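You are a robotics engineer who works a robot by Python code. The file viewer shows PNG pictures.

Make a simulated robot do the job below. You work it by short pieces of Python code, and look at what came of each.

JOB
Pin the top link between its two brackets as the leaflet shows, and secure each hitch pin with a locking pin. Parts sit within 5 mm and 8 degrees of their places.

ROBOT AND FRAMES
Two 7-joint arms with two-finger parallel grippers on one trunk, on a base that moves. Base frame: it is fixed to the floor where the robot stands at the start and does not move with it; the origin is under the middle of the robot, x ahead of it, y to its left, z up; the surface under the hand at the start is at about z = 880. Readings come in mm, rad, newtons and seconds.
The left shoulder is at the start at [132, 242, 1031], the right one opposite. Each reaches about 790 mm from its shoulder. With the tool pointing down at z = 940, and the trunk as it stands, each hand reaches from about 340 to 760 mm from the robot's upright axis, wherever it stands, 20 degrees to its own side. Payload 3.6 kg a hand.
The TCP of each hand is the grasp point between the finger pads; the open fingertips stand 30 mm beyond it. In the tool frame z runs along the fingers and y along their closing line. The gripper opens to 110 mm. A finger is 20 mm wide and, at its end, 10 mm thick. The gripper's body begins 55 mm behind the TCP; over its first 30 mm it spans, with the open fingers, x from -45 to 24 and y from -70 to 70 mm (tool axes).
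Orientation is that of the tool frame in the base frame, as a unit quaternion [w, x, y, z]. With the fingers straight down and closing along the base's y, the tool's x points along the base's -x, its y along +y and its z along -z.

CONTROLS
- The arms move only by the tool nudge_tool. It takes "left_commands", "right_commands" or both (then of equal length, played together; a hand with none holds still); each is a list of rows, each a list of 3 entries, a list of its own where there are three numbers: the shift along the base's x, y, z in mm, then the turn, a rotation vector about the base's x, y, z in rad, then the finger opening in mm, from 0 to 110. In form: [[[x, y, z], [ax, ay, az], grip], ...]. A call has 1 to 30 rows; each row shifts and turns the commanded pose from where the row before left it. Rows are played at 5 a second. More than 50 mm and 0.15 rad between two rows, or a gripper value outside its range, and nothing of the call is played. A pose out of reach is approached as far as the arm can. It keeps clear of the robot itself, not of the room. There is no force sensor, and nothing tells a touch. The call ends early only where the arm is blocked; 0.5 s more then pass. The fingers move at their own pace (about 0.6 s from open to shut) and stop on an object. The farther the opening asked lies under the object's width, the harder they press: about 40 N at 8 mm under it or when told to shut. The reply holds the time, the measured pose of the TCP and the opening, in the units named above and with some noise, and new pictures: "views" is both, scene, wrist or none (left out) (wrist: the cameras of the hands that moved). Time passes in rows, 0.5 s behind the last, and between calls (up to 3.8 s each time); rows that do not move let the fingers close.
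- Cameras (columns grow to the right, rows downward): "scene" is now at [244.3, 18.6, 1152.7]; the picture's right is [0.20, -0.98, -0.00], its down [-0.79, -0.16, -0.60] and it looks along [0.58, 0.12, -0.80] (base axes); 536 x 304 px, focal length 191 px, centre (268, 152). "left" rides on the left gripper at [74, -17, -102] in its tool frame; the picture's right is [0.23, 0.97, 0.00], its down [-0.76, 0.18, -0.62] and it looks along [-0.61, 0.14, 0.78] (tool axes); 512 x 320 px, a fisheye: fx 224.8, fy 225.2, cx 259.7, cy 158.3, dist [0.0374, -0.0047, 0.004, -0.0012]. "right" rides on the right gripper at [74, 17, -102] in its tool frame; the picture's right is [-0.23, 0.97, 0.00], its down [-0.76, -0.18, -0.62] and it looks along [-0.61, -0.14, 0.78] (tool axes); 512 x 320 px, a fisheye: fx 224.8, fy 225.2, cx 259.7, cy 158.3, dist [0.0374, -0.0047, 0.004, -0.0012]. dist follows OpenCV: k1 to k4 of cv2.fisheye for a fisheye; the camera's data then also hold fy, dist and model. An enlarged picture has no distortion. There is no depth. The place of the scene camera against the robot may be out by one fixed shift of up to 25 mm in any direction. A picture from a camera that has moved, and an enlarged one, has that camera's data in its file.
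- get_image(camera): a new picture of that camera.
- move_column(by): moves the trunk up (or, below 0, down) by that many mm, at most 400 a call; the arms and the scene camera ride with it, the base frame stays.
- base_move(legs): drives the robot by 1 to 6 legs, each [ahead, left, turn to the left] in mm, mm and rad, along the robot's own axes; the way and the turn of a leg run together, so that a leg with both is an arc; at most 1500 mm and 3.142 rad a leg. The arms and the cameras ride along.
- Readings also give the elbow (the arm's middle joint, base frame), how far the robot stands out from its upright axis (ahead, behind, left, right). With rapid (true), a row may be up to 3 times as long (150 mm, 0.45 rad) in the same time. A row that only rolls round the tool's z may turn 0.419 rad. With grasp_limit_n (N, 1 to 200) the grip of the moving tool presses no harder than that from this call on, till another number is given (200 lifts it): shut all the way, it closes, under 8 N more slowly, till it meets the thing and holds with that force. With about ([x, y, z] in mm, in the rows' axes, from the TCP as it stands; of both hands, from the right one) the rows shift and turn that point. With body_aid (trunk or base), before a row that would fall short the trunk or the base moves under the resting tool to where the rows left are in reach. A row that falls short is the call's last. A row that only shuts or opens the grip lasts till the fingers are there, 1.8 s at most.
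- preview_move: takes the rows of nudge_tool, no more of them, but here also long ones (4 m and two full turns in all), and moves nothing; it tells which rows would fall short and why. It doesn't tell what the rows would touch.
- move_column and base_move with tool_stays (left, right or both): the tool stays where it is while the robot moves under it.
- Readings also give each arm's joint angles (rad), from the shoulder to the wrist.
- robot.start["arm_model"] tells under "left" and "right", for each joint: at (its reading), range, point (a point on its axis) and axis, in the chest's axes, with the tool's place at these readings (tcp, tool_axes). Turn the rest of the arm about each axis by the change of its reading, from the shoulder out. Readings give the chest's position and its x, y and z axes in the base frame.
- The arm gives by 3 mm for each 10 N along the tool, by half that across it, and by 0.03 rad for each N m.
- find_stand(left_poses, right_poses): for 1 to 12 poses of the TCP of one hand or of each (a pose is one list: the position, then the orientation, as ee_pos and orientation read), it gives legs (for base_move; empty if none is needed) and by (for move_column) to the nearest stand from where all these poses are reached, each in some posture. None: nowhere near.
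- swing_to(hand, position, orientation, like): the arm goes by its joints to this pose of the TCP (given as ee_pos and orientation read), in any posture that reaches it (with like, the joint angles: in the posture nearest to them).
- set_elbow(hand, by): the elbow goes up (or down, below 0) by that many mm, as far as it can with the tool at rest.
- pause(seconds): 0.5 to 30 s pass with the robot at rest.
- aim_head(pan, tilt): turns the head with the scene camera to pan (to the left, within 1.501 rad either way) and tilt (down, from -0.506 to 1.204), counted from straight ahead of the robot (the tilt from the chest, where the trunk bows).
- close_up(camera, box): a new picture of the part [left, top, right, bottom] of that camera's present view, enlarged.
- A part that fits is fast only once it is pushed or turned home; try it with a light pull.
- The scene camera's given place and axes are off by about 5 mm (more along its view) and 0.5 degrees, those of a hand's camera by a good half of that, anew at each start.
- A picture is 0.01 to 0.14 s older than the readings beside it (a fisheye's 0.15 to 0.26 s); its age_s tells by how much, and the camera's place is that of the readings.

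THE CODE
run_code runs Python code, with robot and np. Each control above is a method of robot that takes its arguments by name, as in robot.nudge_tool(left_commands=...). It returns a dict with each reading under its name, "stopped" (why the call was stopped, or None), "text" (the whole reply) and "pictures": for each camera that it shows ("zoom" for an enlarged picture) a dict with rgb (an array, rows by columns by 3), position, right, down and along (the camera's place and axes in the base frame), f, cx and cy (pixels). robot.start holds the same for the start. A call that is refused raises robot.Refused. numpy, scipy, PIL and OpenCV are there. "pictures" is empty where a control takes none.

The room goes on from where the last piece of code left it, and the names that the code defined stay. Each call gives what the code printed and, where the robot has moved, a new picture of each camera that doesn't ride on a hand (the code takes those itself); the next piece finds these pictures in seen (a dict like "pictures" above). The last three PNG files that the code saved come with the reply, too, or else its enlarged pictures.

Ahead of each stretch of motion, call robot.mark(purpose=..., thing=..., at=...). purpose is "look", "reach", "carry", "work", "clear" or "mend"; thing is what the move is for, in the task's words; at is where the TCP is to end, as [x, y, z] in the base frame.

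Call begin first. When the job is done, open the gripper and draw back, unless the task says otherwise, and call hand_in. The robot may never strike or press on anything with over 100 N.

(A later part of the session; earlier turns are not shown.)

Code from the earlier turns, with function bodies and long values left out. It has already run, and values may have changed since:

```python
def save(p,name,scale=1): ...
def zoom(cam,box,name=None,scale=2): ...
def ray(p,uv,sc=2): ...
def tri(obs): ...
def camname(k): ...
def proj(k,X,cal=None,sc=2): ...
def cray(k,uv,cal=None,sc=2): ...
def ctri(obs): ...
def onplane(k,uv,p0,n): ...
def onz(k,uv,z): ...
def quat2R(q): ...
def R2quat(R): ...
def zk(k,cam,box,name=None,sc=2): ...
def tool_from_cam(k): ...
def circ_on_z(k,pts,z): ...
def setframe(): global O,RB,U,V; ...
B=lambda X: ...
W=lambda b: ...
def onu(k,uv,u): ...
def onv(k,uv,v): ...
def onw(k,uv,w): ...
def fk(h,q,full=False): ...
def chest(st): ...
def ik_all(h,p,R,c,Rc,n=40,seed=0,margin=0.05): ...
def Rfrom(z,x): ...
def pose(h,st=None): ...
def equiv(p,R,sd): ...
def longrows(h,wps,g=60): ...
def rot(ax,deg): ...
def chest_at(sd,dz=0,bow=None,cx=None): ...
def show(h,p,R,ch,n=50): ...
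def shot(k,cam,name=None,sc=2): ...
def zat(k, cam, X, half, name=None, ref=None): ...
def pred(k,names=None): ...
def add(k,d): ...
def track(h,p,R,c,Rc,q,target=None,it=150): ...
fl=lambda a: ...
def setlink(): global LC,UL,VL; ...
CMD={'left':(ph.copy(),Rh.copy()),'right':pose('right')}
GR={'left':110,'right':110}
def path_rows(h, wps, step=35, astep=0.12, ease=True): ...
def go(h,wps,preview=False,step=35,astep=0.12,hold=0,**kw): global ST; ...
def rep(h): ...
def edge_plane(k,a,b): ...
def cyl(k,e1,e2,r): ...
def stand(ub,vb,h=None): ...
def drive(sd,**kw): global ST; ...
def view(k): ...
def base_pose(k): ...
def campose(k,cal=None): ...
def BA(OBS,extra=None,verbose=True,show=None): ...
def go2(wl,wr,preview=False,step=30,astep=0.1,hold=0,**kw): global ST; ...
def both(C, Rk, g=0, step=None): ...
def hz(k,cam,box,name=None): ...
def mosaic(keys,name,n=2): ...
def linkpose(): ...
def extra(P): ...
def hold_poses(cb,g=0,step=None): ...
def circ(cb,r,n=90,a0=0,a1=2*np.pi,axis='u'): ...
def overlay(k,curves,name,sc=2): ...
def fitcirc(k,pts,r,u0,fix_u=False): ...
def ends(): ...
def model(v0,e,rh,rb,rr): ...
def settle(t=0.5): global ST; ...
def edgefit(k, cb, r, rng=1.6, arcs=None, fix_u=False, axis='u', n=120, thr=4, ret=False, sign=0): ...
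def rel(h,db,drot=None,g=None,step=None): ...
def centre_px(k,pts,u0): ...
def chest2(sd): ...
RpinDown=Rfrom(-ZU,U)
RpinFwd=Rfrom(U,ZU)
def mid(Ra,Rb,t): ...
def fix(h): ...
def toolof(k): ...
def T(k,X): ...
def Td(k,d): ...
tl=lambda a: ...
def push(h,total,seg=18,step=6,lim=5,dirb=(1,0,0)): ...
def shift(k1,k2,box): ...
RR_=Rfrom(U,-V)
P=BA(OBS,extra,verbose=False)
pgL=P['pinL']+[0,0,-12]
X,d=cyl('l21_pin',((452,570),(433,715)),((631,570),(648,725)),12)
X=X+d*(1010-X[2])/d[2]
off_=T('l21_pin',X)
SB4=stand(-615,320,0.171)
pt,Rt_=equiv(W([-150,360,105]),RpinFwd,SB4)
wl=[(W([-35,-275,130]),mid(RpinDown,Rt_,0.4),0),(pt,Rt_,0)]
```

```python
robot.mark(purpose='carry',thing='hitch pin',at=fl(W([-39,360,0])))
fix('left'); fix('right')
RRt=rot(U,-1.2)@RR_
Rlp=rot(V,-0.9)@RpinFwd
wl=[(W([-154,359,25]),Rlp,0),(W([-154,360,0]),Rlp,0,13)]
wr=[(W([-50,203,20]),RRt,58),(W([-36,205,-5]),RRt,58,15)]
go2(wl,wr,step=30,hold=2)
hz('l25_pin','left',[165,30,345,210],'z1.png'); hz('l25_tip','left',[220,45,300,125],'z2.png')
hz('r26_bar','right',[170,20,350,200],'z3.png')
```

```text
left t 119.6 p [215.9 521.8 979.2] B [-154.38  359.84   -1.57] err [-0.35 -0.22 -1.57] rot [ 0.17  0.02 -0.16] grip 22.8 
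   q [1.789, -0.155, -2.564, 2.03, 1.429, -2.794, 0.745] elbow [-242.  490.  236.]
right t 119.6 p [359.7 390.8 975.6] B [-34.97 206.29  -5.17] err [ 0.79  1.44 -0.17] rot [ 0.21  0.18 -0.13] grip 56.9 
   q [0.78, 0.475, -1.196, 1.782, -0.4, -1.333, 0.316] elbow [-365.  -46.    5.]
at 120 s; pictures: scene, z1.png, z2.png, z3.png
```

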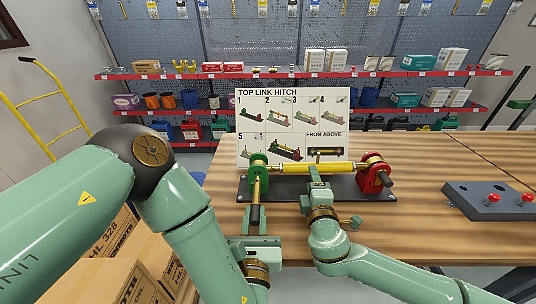

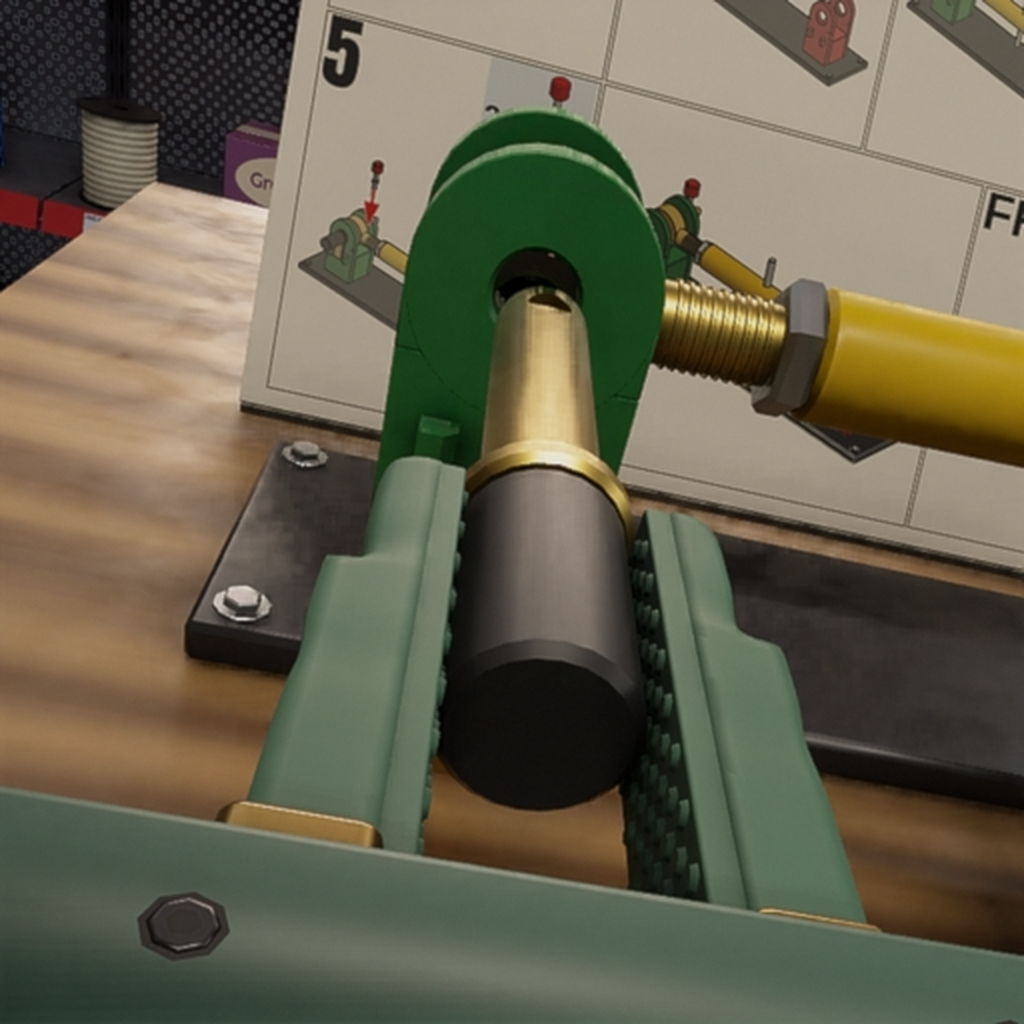

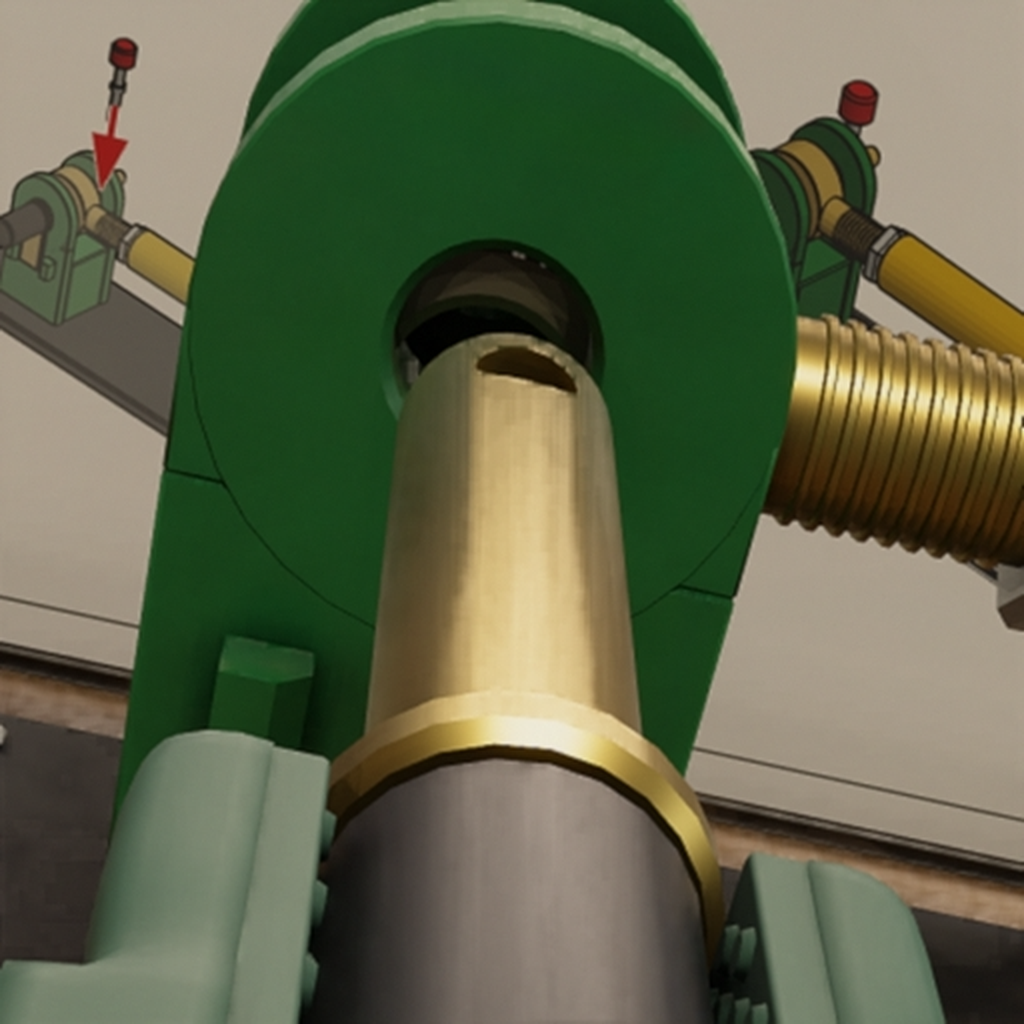

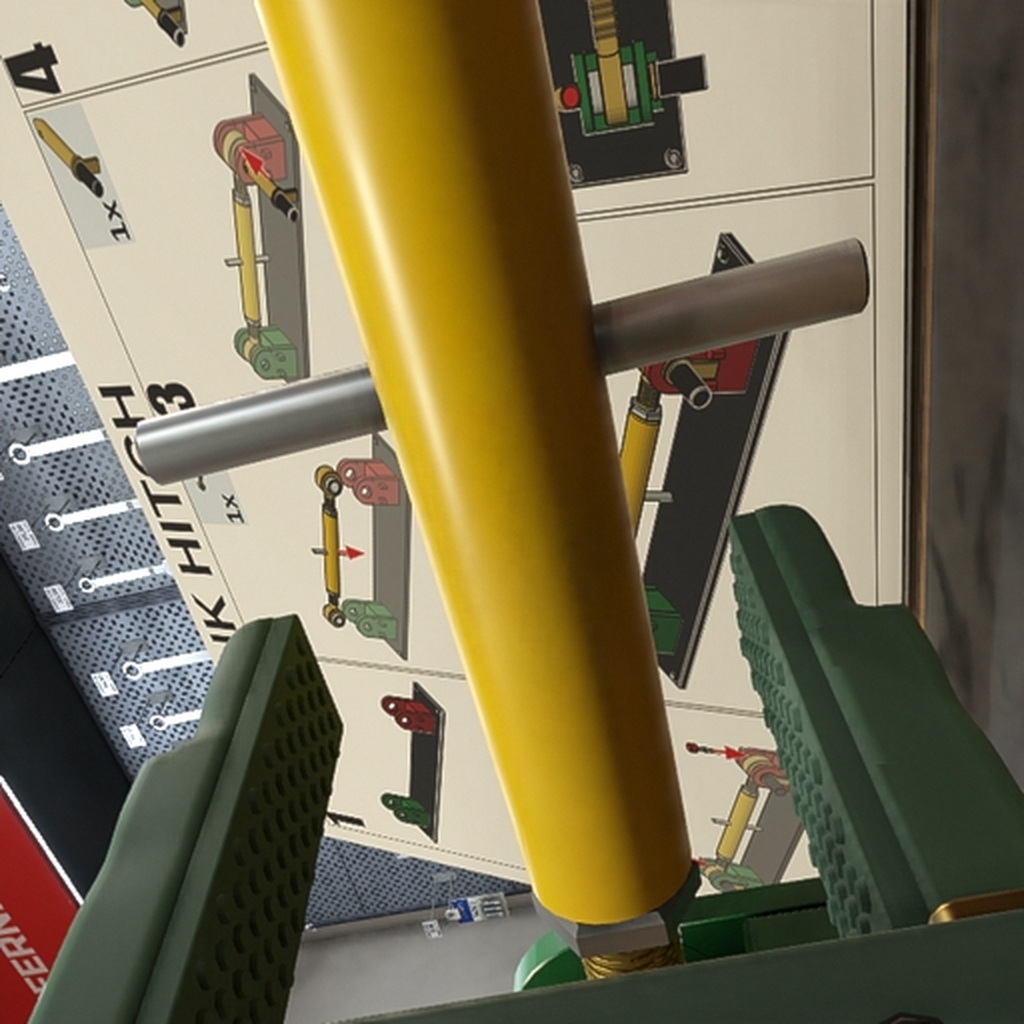

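```python
robot.mark(purpose='work',thing='hitch pin',at=fl(W([-154,360,0])))
ST=robot.set_elbow(hand='left',by=-140); rep('left')
k='r26_bar'
X,d=cyl(k,((256,0),(533,890)),((540,0),(692,860)),17); X=X+d*((W([0,205,0])-X)@V)/(d@V); tt=T(k,X); print('tube',B(X),d@RB,tt,Td(k,d))
print('bar',T(k,onu(k,(148,453),33)@RB.T+O),T(k,onu(k,(862,276),33)@RB.T+O))
robot.mark(purpose='reach',thing='top link',at=fl(W([21,205,-5])))
p_,R_=CMD['right']
go('right',[(p_+R_@[0,tt[1],30],R_,56,16),(p_+R_@[0,tt[1],tt[2]-12.5],R_,48,14)],hold=2)
hz('r27_bar','right',[170,20,350,200],'z3.png')
```

```text
left t 120.4 p [216.1 521.3 979.7] B [-154.27  359.32   -1.07] err [-0.15 -0.72 -1.07] rot [ 0.25  0.03 -0.24] grip 22.8 
   q [1.738, -0.075, -2.498, 2.035, 1.377, -2.857, 0.684] elbow [-240.  513.  219.]
tube [ 31.59 205.    -4.7 ] [-0.01 -1.    0.02] [-0.09  0.4  66.44] [ 1.    0.   -0.01]
bar [ 23.72 -55.69  67.72] [23.57 55.91 68.03]
right t 121.9 p [412.5 399.6 975.2] B [ 18.56 205.97  -5.57] err [ 0.44  1.05 -0.17] rot [ 0.21  0.18 -0.13] grip 47.9 
   q [0.878, 0.41, -1.185, 1.576, -0.41, -1.196, 0.319] elbow [-342.  -29.   18.]
at 122 s; pictures: scene, z3.png
```

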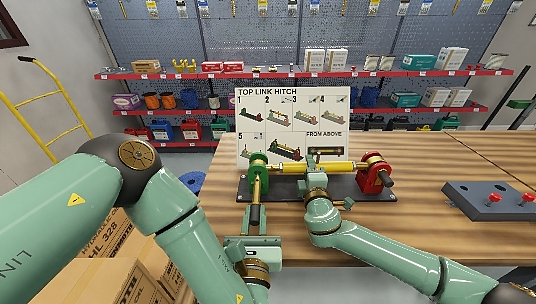

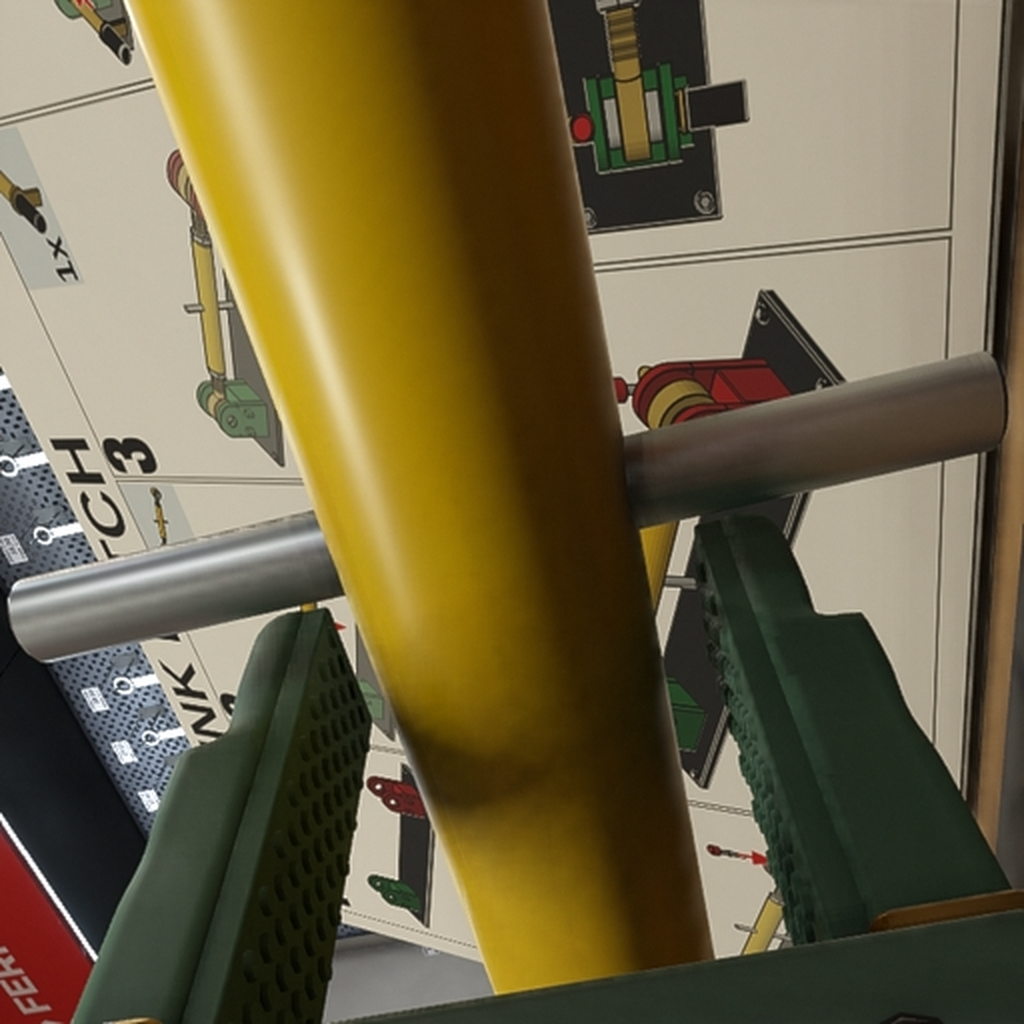

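```python
ST=robot.nudge_tool(right_commands=[[[0,0,0],[0,0,0],0]]); GR['right']=0; rep('right')
robot.mark(purpose='work',thing='top link',at=fl(W([19,205,0])))
go('right',[rel('right',[0,0,5.3],rot(U,1.15),step=2.7)],hold=2); settle()
hz('l26_pin','left',[165,30,345,210],'z1.png'); hz('l26_tip','left',[220,45,300,125],'z2.png')
zat('s26_green','scene',W([0,360,0]),25,'z3.png')
```

```text
right t 123.3 p [413.2 398.6 975. ] B [ 19.08 204.87  -5.77] err [ 1.14  0.05 -0.37] rot [ 0.26  0.24 -0.07] grip 32.5 
   q [0.876, 0.41, -1.185, 1.578, -0.41, -1.196, 0.319] elbow [-342.  -29.   18.]
right t 124.3 p [412.9 398.7 976.5] B [ 18.8  205.02  -4.27] err [ 0.84  0.15 -4.17] rot [-0.37  0.26 -0.24] grip 32.5 
   q [0.874, 0.408, -1.176, 1.585, -0.403, -1.201, 0.318] elbow [-340.  -28.   17.]
at 125 s; pictures: scene, z1.png, z2.png, z3.png
```

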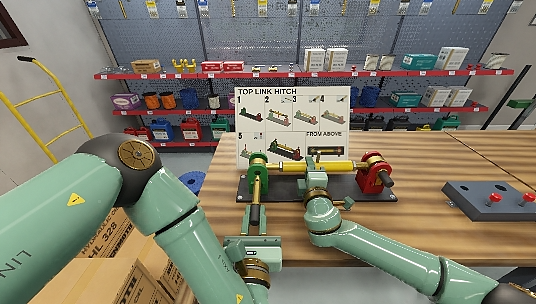

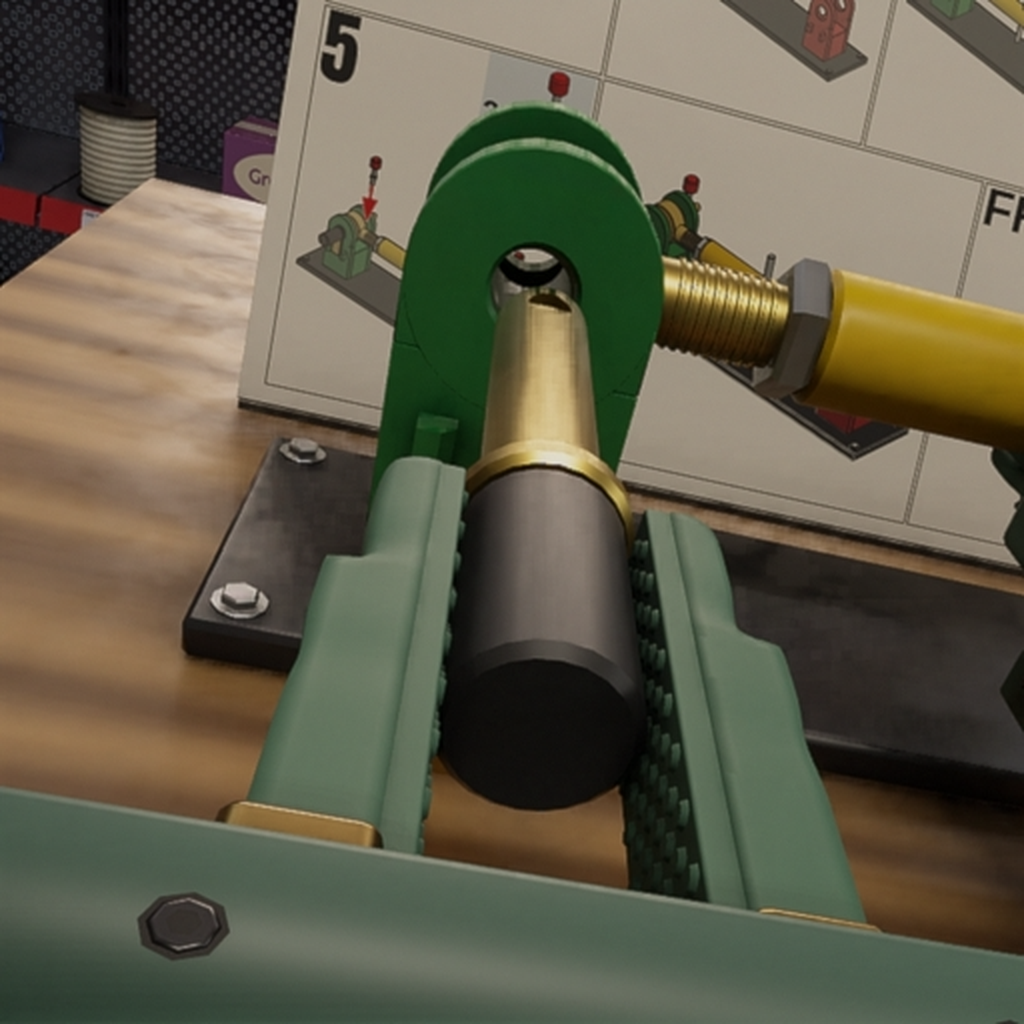

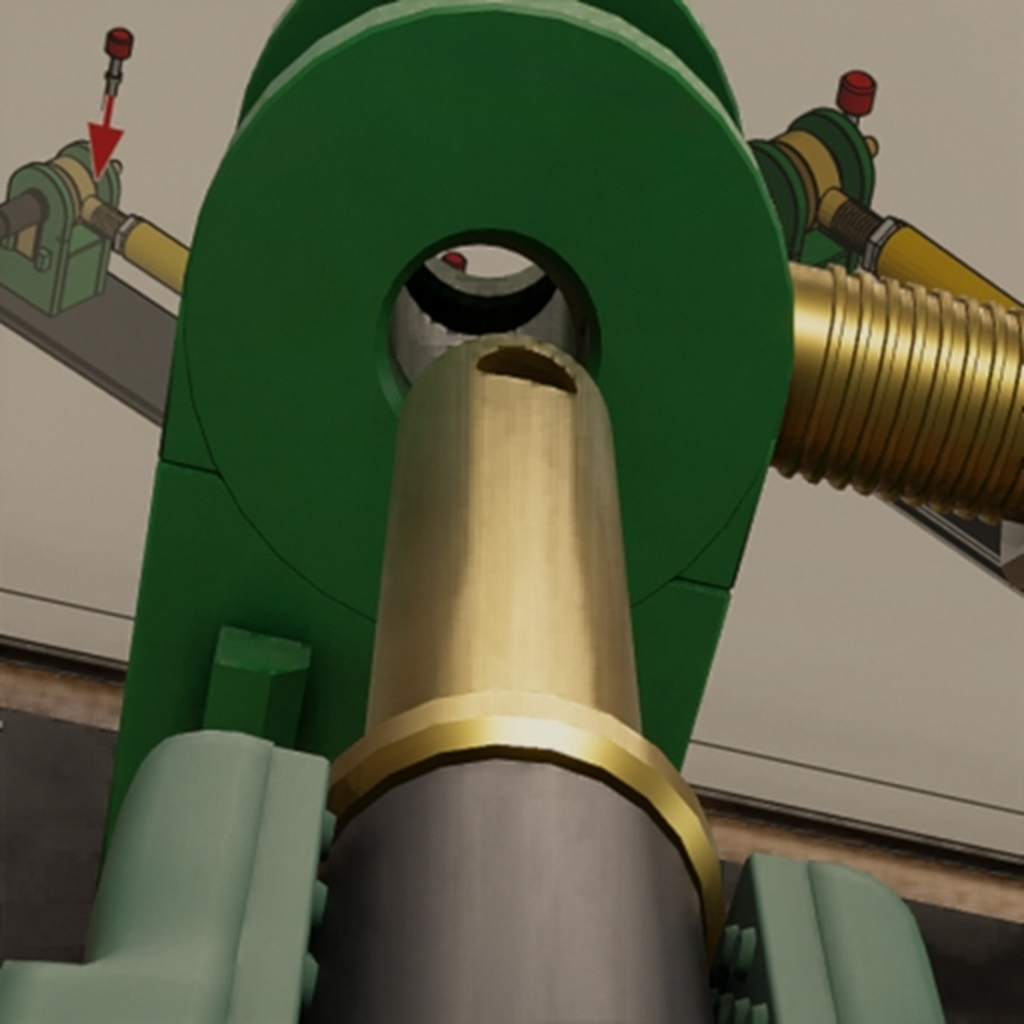

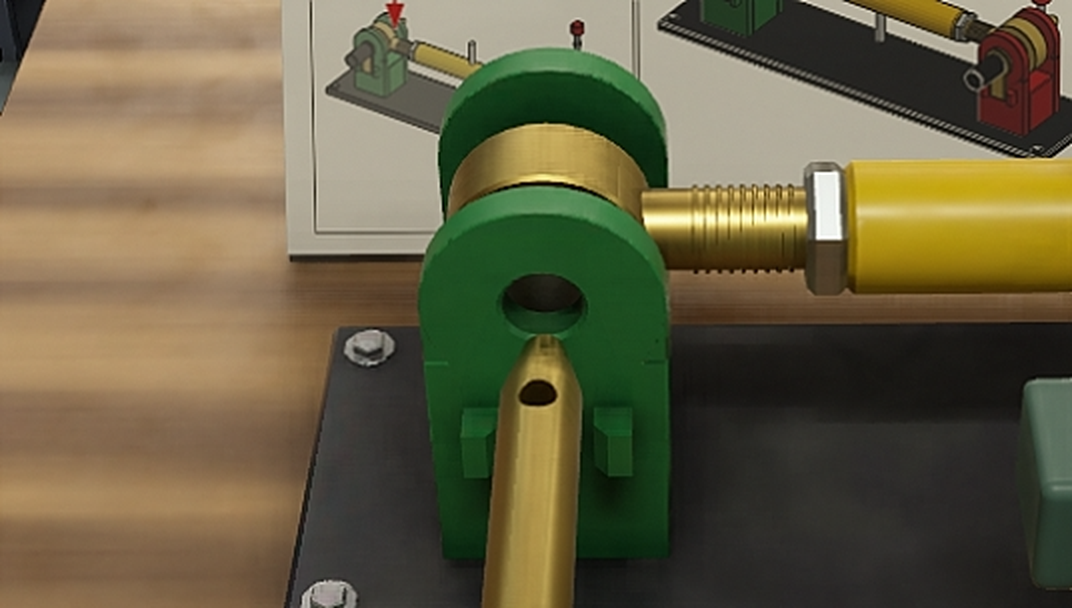

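```python
k='l26_tip'
print('hole',fitcirc(k,[(490,229),(430,246),(388,295),(377,350),(386,400),(550,245),(590,290),(602,345),(598,378)],11,0,True))
print('ear',fitcirc(k,[(185,330),(200,210),(245,115),(320,50),(410,14),(560,14),(650,55),(735,135),(783,240),(793,340),(770,470),(680,578),(370,618),(275,545),(220,473),(194,400)],29.5,0,True))
print('far bore end',fitcirc(k,[(405,285),(425,315),(460,331),(490,334),(520,326),(545,308),(558,288)],9.7,53,True), 'far hole front',fitcirc(k,[(423,262),(445,283),(485,297),(520,291),(545,275)],10,58,True))
X,d=cyl(k,((397,430),(366,725)),((612,435),(641,730)),9.5)
for u_ in (-110,-40): print('axis',B(X+d*((W([u_,0,0])-X)@U)/(d@U)))
tp,tR=toolof(k); print('tool',B(tp),(tR.T@RB)[2]*57.3)
print('cross',B(onplane(k,(526,370),tp+tR@[0,0,115],tR[:,2]))-[0,0,9.2],'handle end',B(onplane('l26_pin',(541,732),toolof('l26_pin')[0]+tR@[0,0,-12],tR[:,2])),B(toolof('l26_pin')[0]))
k='s26_green'
print('scene hole',fitcirc(k,[(497,305),(510,281),(543,272),(575,281),(588,305),(573,331),(515,333)],11,0,True),'cross',onw(k,(538,392),8.5))
X,d=cyl(k,((860,161),(1060,160)),((860,292),(1060,292)),17); print('tube',onu(k,(900,226),33),onu(k,(1060,226),33),onu(k,(660,228),33))
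print('ring top',onu(k,(555,181),23.3))
```

```text
hole (array([ 11.06, 361.64,  -0.83]), np.float64(0.19))
ear (array([ 29.77, 361.69,  -0.5 ]), np.float64(0.72))
far bore end (array([ 10.12, 361.95,  -3.57]), np.float64(0.21)) far hole front (array([  9.78, 361.64,  -0.84]), np.float64(0.02))
axis [-110.    360.54   -1.55]
axis [-40.   360.41  -0.48]
tool [-154.23  360.64   -0.61] [57.29 -0.15  0.85]
cross [-39.35 360.64  -0.46] handle end [-166.23  360.86   -0.48] [-154.23  360.64   -0.61]
scene hole (array([ 11.  , 360.04,  -0.81]), np.float64(0.31)) cross [-39.47 358.85   8.5 ]
tube [ 33.   271.03  -3.96] [ 33.   230.48  -4.32] [ 33.   331.88  -4.06]
ring top [ 23.3  357.23  19.12]
at 125 s; pictures: none, as the robot has not moved
```

```python
robot.mark(purpose='work',thing='hitch pin',at=fl(W([-39,360,0])))
CMD['left']=(CMD['left'][0],CMD['left'][1])
ok=go2([rel('left',[18,1.2,0],rot(V,0.3),step=6)],[rel('right',[0,0,2.0],rot(U,0.45),step=6)])
if ok: ok=push('left',36)
settle(); rep('right')
hz('l27_pin','left',[165,30,345,210],'z1.png')
zat('s27_green','scene',W([0,360,0]),25,'z3.png')
```

```text
left t 126.6 p [233.9 527.4 979.9] B [-135.69  362.3    -0.87] err [ 0.11  1.14 -0.87] rot [ 0.17  0.29 -0.33] grip 22.8 
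   q [1.773, -0.075, -2.517, 2.004, 1.21, -2.641, 0.518] elbow [-239.  515.  230.]
right t 126.6 p [414.3 399.3 979.2] B [ 20.28 205.37  -1.57] err [ 2.24  0.75 -3.47] rot [-0.39  0.57 -0.13] grip 32.5 
   q [0.888, 0.415, -1.192, 1.593, -0.379, -1.215, 0.333] elbow [-337.  -28.   21.]
left t 127.7 p [250.8 529.2 981.9] B [-118.73  361.2     1.13] err [-0.72 -0.13  1.13] rot [ 0.15  0.53 -0.32] grip 22.8 
   q [1.773, -0.044, -2.506, 1.962, 1.063, -2.494, 0.372] elbow [-236.  525.  230.]
   done 18 lag 1.0
left t 128.7 p [268.4 532.2 980.5] B [-100.88  361.16   -0.27] err [-0.86 -0.19 -0.27] rot [ 0.    0.36 -0.16] grip 22.8 
   q [1.765, -0.016, -2.485, 1.906, 0.951, -2.382, 0.255] elbow [-234.  532.  227.]
   done 36 lag 1.2
right t 129.2 p [414.3 398.4 978.6] B [ 20.13 204.49  -2.17] err [ 2.24 -0.15 -4.07] rot [-0.27  0.46 -0.35] grip 32.5 
   q [0.888, 0.414, -1.192, 1.59, -0.386, -1.213, 0.337] elbow [-336.  -28.   22.]
at 129 s; pictures: scene, z1.png, z3.png
```

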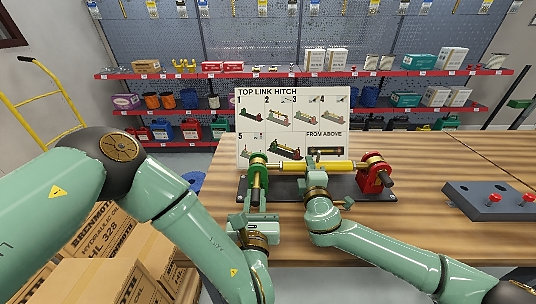

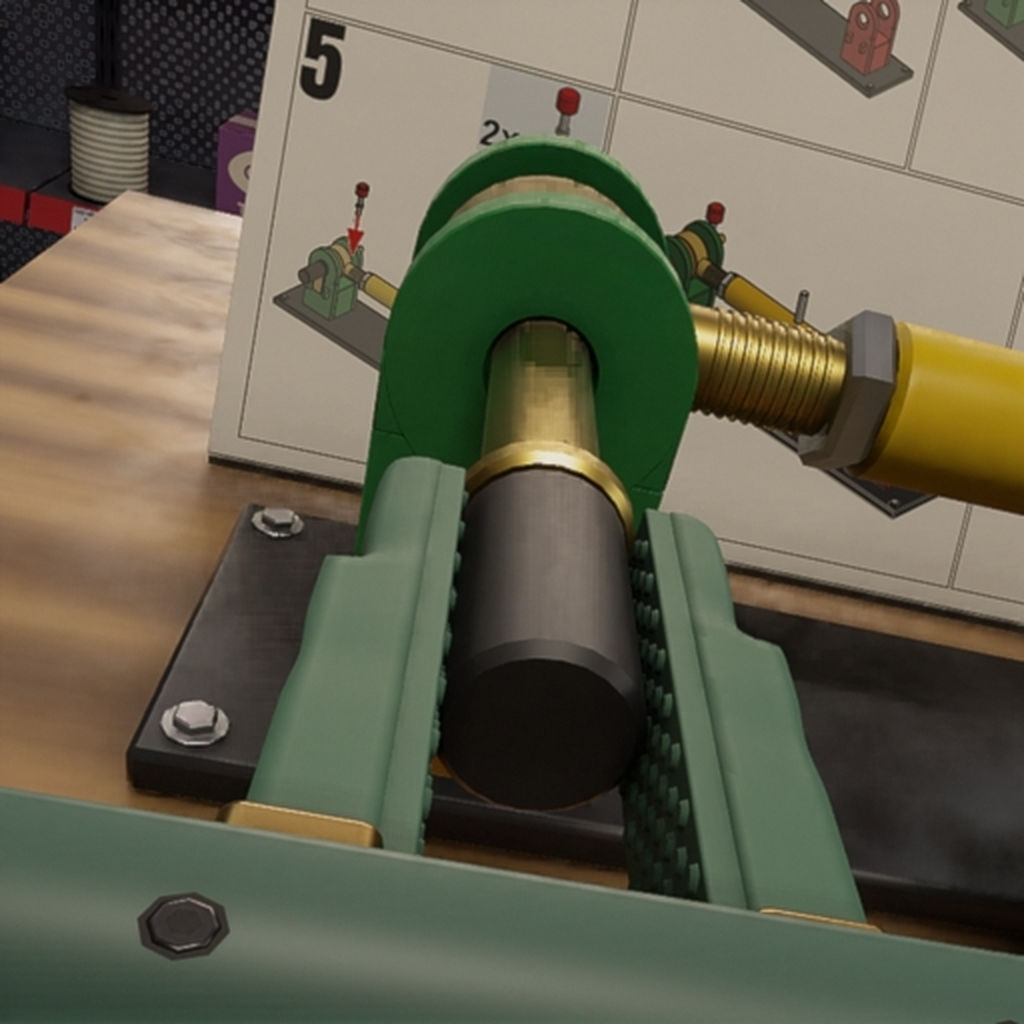

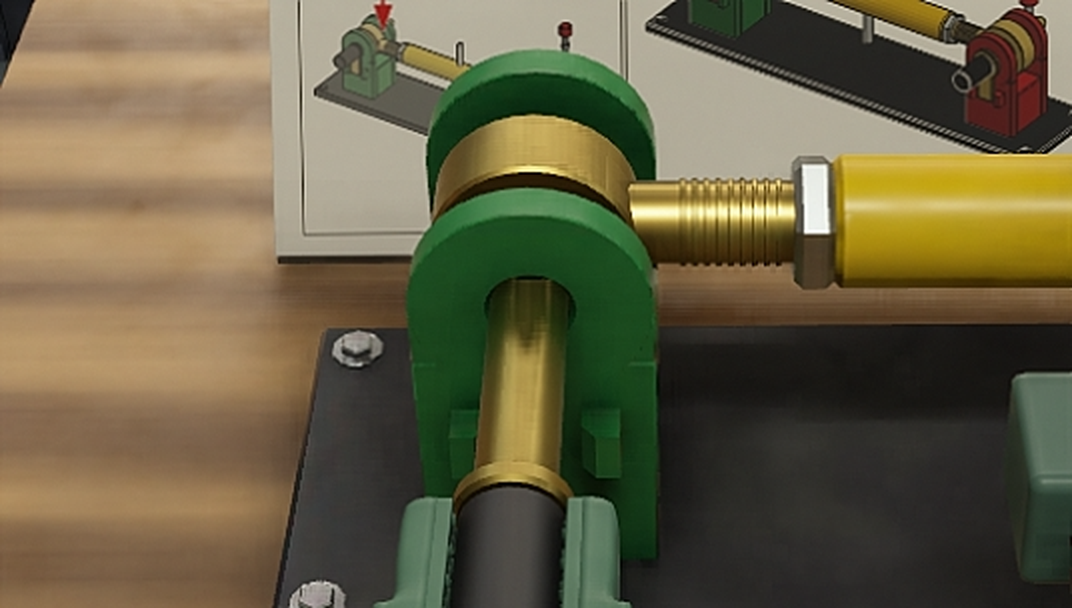

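```python
ok=push('left',60,seg=20)
if ok:
    push('left',4,step=4); settle(); hz('l28_pin','left',[165,30,345,210])
    push('left',3.5,step=4); settle(); hz('l29_pin','left',[165,30,345,210],'z1.png')
    print('ear',shift('l28_pin','l29_pin',(380,200,700,400)),'handle',shift('l28_pin','l29_pin',(450,600,630,720)),shift('l22_pin','l29_pin',(450,600,630,720)))
else:
    settle(); hz('l28_pin','left',[165,30,345,210],'z1.png')
zat('s28_green','scene',W([10,360,0]),25,'z3.png')
```

```text
left t 130.4 p [287.5 535.2 980.1] B [-81.55 360.87  -0.67] err [-1.47 -0.59 -0.67] rot [0.16 0.37 0.  ] grip 22.8 
   q [1.745, 0.03, -2.449, 1.852, 0.82, -2.264, 0.122] elbow [-234.  546.  222.]
   done 20 lag 0.6
left t 131.6 p [307.8 539.8 981.3] B [-60.76 361.94   0.53] err [-0.88  0.6   0.53] rot [ 0.17  0.29 -0.33] grip 22.8 
   q [1.705, 0.079, -2.396, 1.784, 0.684, -2.145, -0.016] elbow [-238.  559.  213.]
   done 40 lag -0.2
left t 132.7 p [327.4 541.6 980.3] B [-41.14 360.38  -0.47] err [-0.99 -1.   -0.47] rot [ 0.09  0.28 -0.25] grip 22.8 
   q [1.667, 0.122, -2.334, 1.717, 0.565, -2.032, -0.141] elbow [-240.  575.  198.]
   done 60 lag 0.2
left t 133.1 p [330.8 543.3 980.4] B [-37.5  361.48  -0.37] err [-1.53  0.02 -0.37] rot [ 0.16  0.37 -0.32] grip 22.8 
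   q [1.649, 0.136, -2.311, 1.707, 0.536, -2.011, -0.176] elbow [-238.  575.  197.]
   done 4 lag 0.4
left t 134.2 p [330.9 543.2 980.4] B [-37.42 361.36  -0.37] err [-4.88 -0.67 -0.37] rot [ 0.07  0.52 -0.08] grip 22.8 
   q [1.637, 0.15, -2.285, 1.709, 0.52, -2.009, -0.202] elbow [-237.  580.  192.]
   done 3.5 lag 3.4
ear [ 0.96 -0.84  0.97] handle [0.19 0.01 1.  ] [ 1.39 -2.    0.86]
at 135 s; pictures: scene, z1.png, z3.png
```

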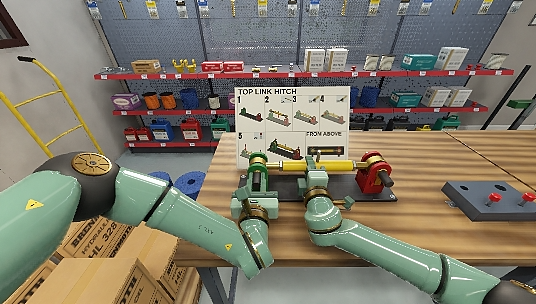

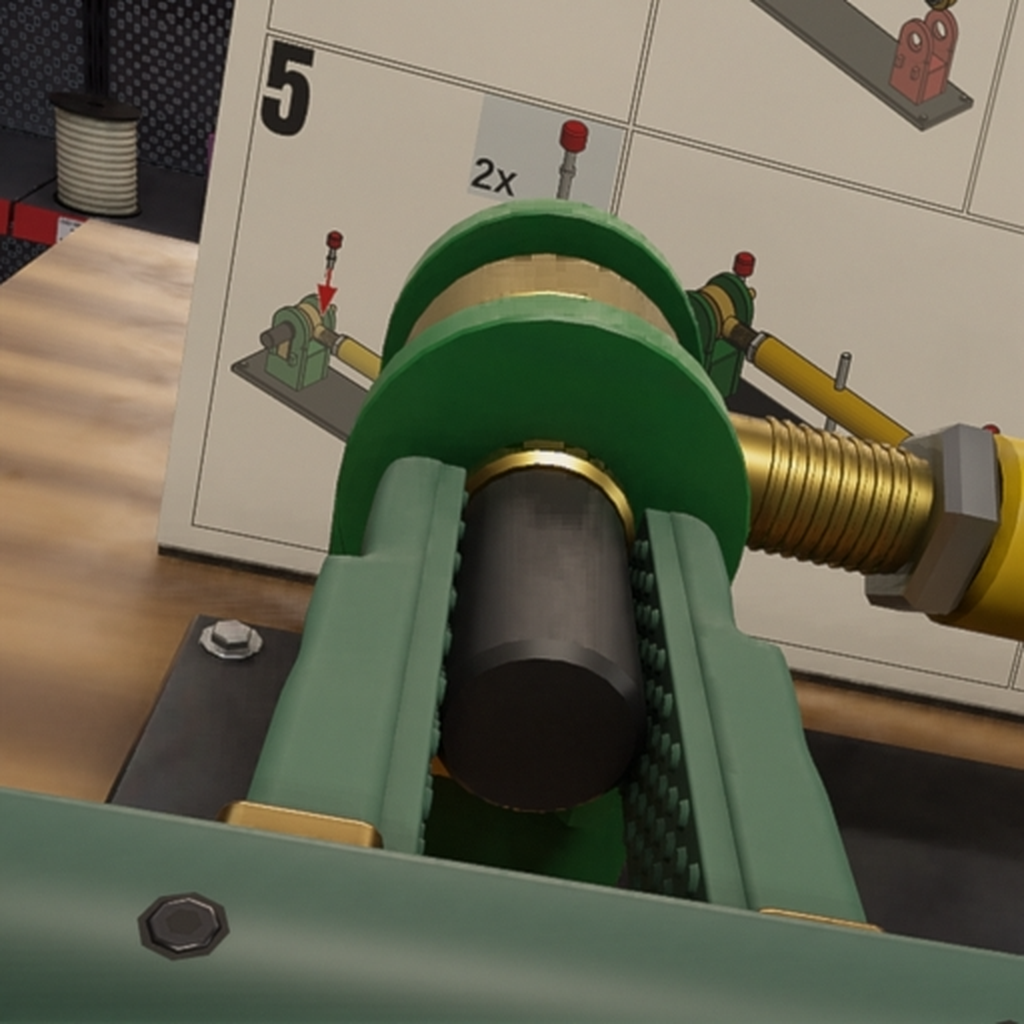

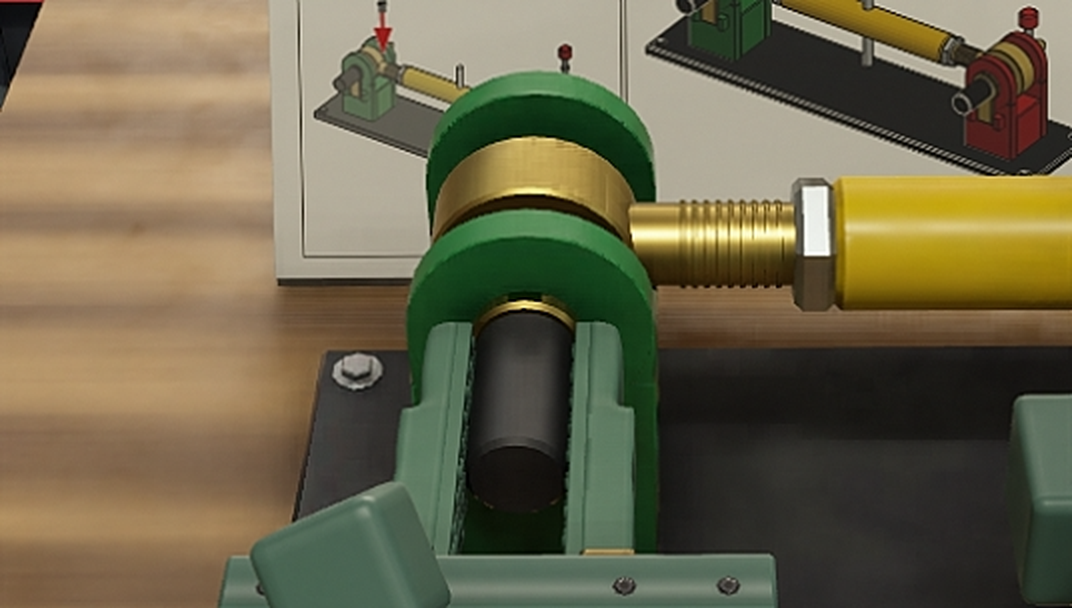

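```python
robot.mark(purpose='clear',thing='hitch pin',at=fl(W([-96,360,0])))
go2([rel('left',[-3.5,0,0])],[rel('right',[0,0,-3],rot(U,-0.3))])
ST=robot.nudge_tool(left_commands=[[[0,0,0],[0,0,0],50]],right_commands=[[[0,0,0],[0,0,0],58]]); GR.update(left=50,right=58)
go2([rel('left',[-56,0,0],step=20)],[rel('right',[-58,0,0],step=20)],hold=2)
hz('l30_pin','left',[165,30,345,210],'z1.png')
zat('s29_red','scene',W([0,0,-10]),28,'z2.png'); zat('s29_green','scene',W([0,360,-10]),28,'z3.png')
SA5=stand(-540,-270,0.171)
hR=P['lockR']+[0,0,100]; hLw=W([-72,-140,100])
pr_,Rr_=equiv(hR,RpinDown,SA5); pl_,Rl_=equiv(hLw,RpinDown,SA5); print(B(pr_),B(pl_))
fix('left'); fix('right')
wl=[(W([-110,385,65]),mid(CMD['left'][1],Rl_,0.3),48),(pl_,Rl_,44)]
wr=[(W([-85,205,65]),mid(CMD['right'][1],Rr_,0.3),52),(pr_,Rr_,44)]
go2(wl,wr,preview=True,step=35,astep=0.14)
```

```text
left t 135.0 p [330.8 543.3 980.5] B [-37.5  361.48  -0.27] err [-1.53  0.02 -0.27] rot [ 0.07  0.52 -0.24] grip 22.8 
   q [1.62, 0.164, -2.264, 1.71, 0.494, -2.002, -0.229] elbow [-242.  584.  185.]
right t 135.0 p [413.3 399.1 979.7] B [ 19.26 205.35  -1.07] err [1.24 0.55 0.03] rot [ 0.04  0.4  -0.24] grip 32.5 
   q [0.888, 0.414, -1.194, 1.588, -0.391, -1.21, 0.34] elbow [-339.  -27.   22.]
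left t 137.7 p [275.9 533.2 980.2] B [-93.32 360.87  -0.57] err [-1.24 -0.55 -0.57] rot [0.18 0.13 0.17] grip 49.8 
   q [1.511, 0.227, -2.173, 1.878, 0.522, -2.258, -0.213] elbow [-248.  603.  155.]
right t 137.7 p [355.8 389.2 980.5] B [-39.09 205.37  -0.27] err [0.9  0.52 0.83] rot [-0.06  0.16 -0.13] grip 57.4 
   q [0.759, 0.478, -1.169, 1.817, -0.4, -1.339, 0.305] elbow [-371.  -49.    3.]
[-148.14  212.79   79.36] [-146.96  441.75  100.  ]
16 every row is in reach
at 138 s; pictures: scene, z1.png, z2.png, z3.png
```

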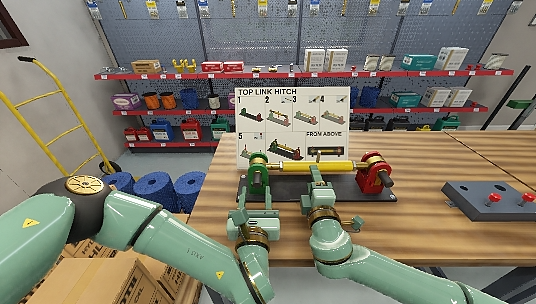

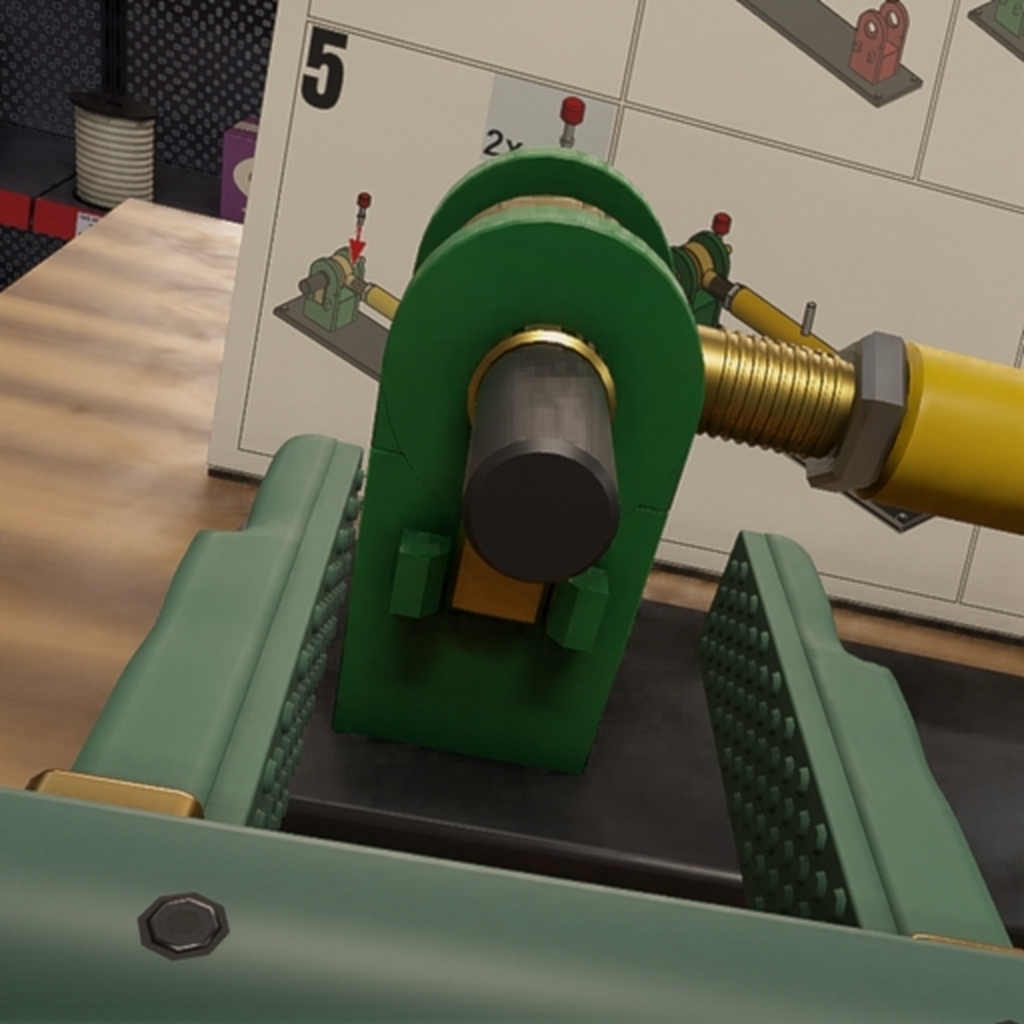

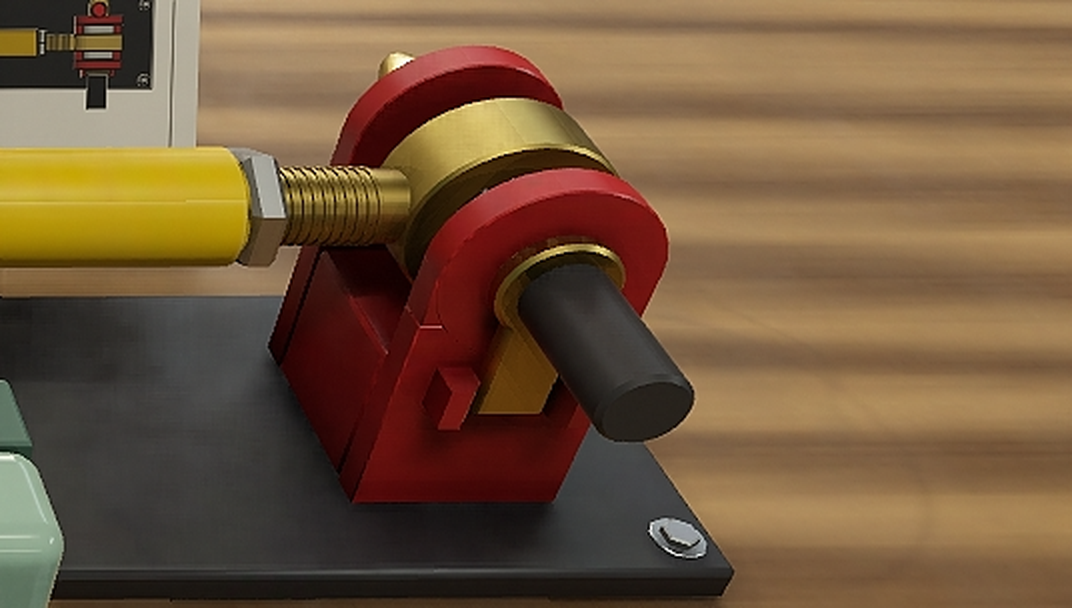

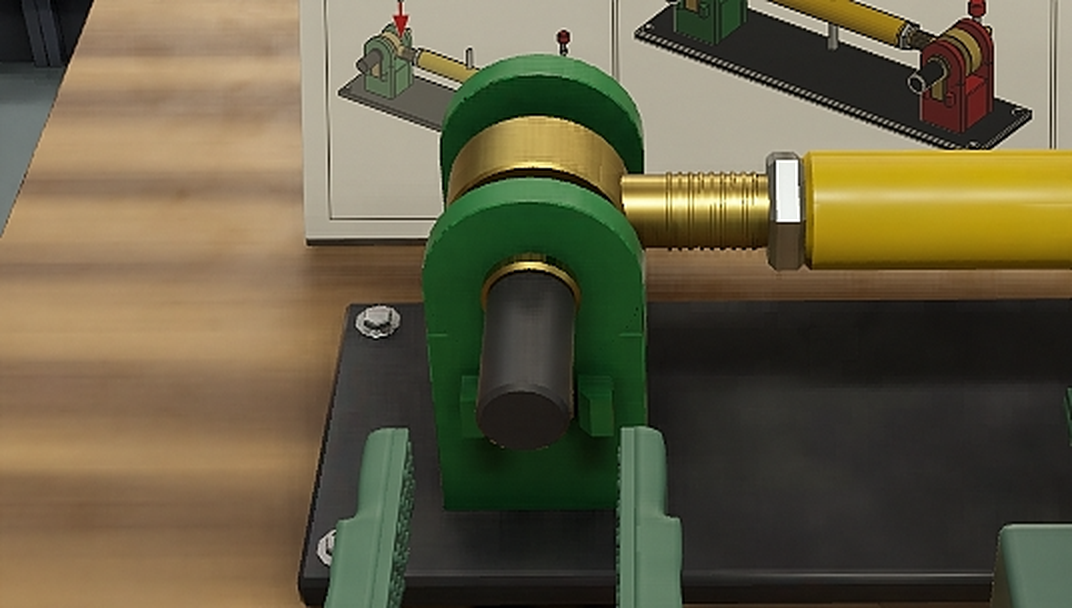

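```python
gLR=P['lockR']+[0,0,14]; gLL=P['lockL']+[0,0,14]
robot.mark(purpose='reach',thing='locking pin',at=fl(gLR))
if go2(wl,wr,step=35,astep=0.14):
    drive(SA5); settle()
    zat('r28_lock','right',P['lockR']+[0,0,-15],55,'z1.png'); pred('r28_lock')
    zat('l31_lock','left',P['lockL']+[0,-40,-15],45,'z2.png'); pred('l31_lock')
    zat('s30_lock','scene',(P['lockR']+P['lockL'])/2+[0,0,-20],27,'z3.png'); pred('s30_lock')
```

```text
left t 141.7 p [ 209.5  604.4 1079.9] B [-146.64  442.33   99.13] err [ 0.22  0.62 -0.87] rot [ 0.01 -0.11 -0.18] grip 44.2 
   q [2.004, 0.564, -1.773, 1.785, 2.372, -1.792, -1.401] elbow [-284.  697.  308.]
right t 141.7 p [ 246.7  379.2 1060.7] B [-148.3   214.08   79.93] err [-0.38  1.25  0.57] rot [-0.24  0.1   0.06] grip 44.1 
   q [1.742, 0.492, -1.504, 1.751, 2.307, -2.033, -1.201] elbow [-264.  -48.  242.]
base [-60.3, -163.2, 0.168] want [ -56.92 -164.47    0.17] None B [-543. -268. -981.]
left t 145.2 p [ 382.2   40.3 1080. ] B [ -72.44 -142.93   99.23] err [0. 0. 0.] rot [0. 0. 0.] grip 44.2 
   q [2.004, 0.564, -1.773, 1.785, 2.372, -1.792, -1.401] elbow [-207.  108.  309.]
right t 145.2 p [ 419.6 -186.2 1061. ] B [ -74.12 -372.49   80.23] err [0. 0. 0.] rot [0. 0. 0.] grip 44.1 
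   q [1.742, 0.49, -1.503, 1.752, 2.307, -2.033, -1.199] elbow [-190. -637.  246.]
r28_lock {'lockR': (520, 613), 'blk_nr': (920, 595)}
l31_lock {'pinL': (906, 151), 'lockL': (264, 515), 'lockR': (793, 636), 'blk_nr': (779, 703)}
s30_lock {'lockL': (337, 244), 'lockR': (760, 241), 'blk_nl': (152, 458), 'blk_nr': (992, 453), 'blk_fl': (165, 19), 'blk_nl0': (158, 553), 'tab': (113, 302)}
at 146 s; pictures: scene, z1.png, z2.png, z3.png
```

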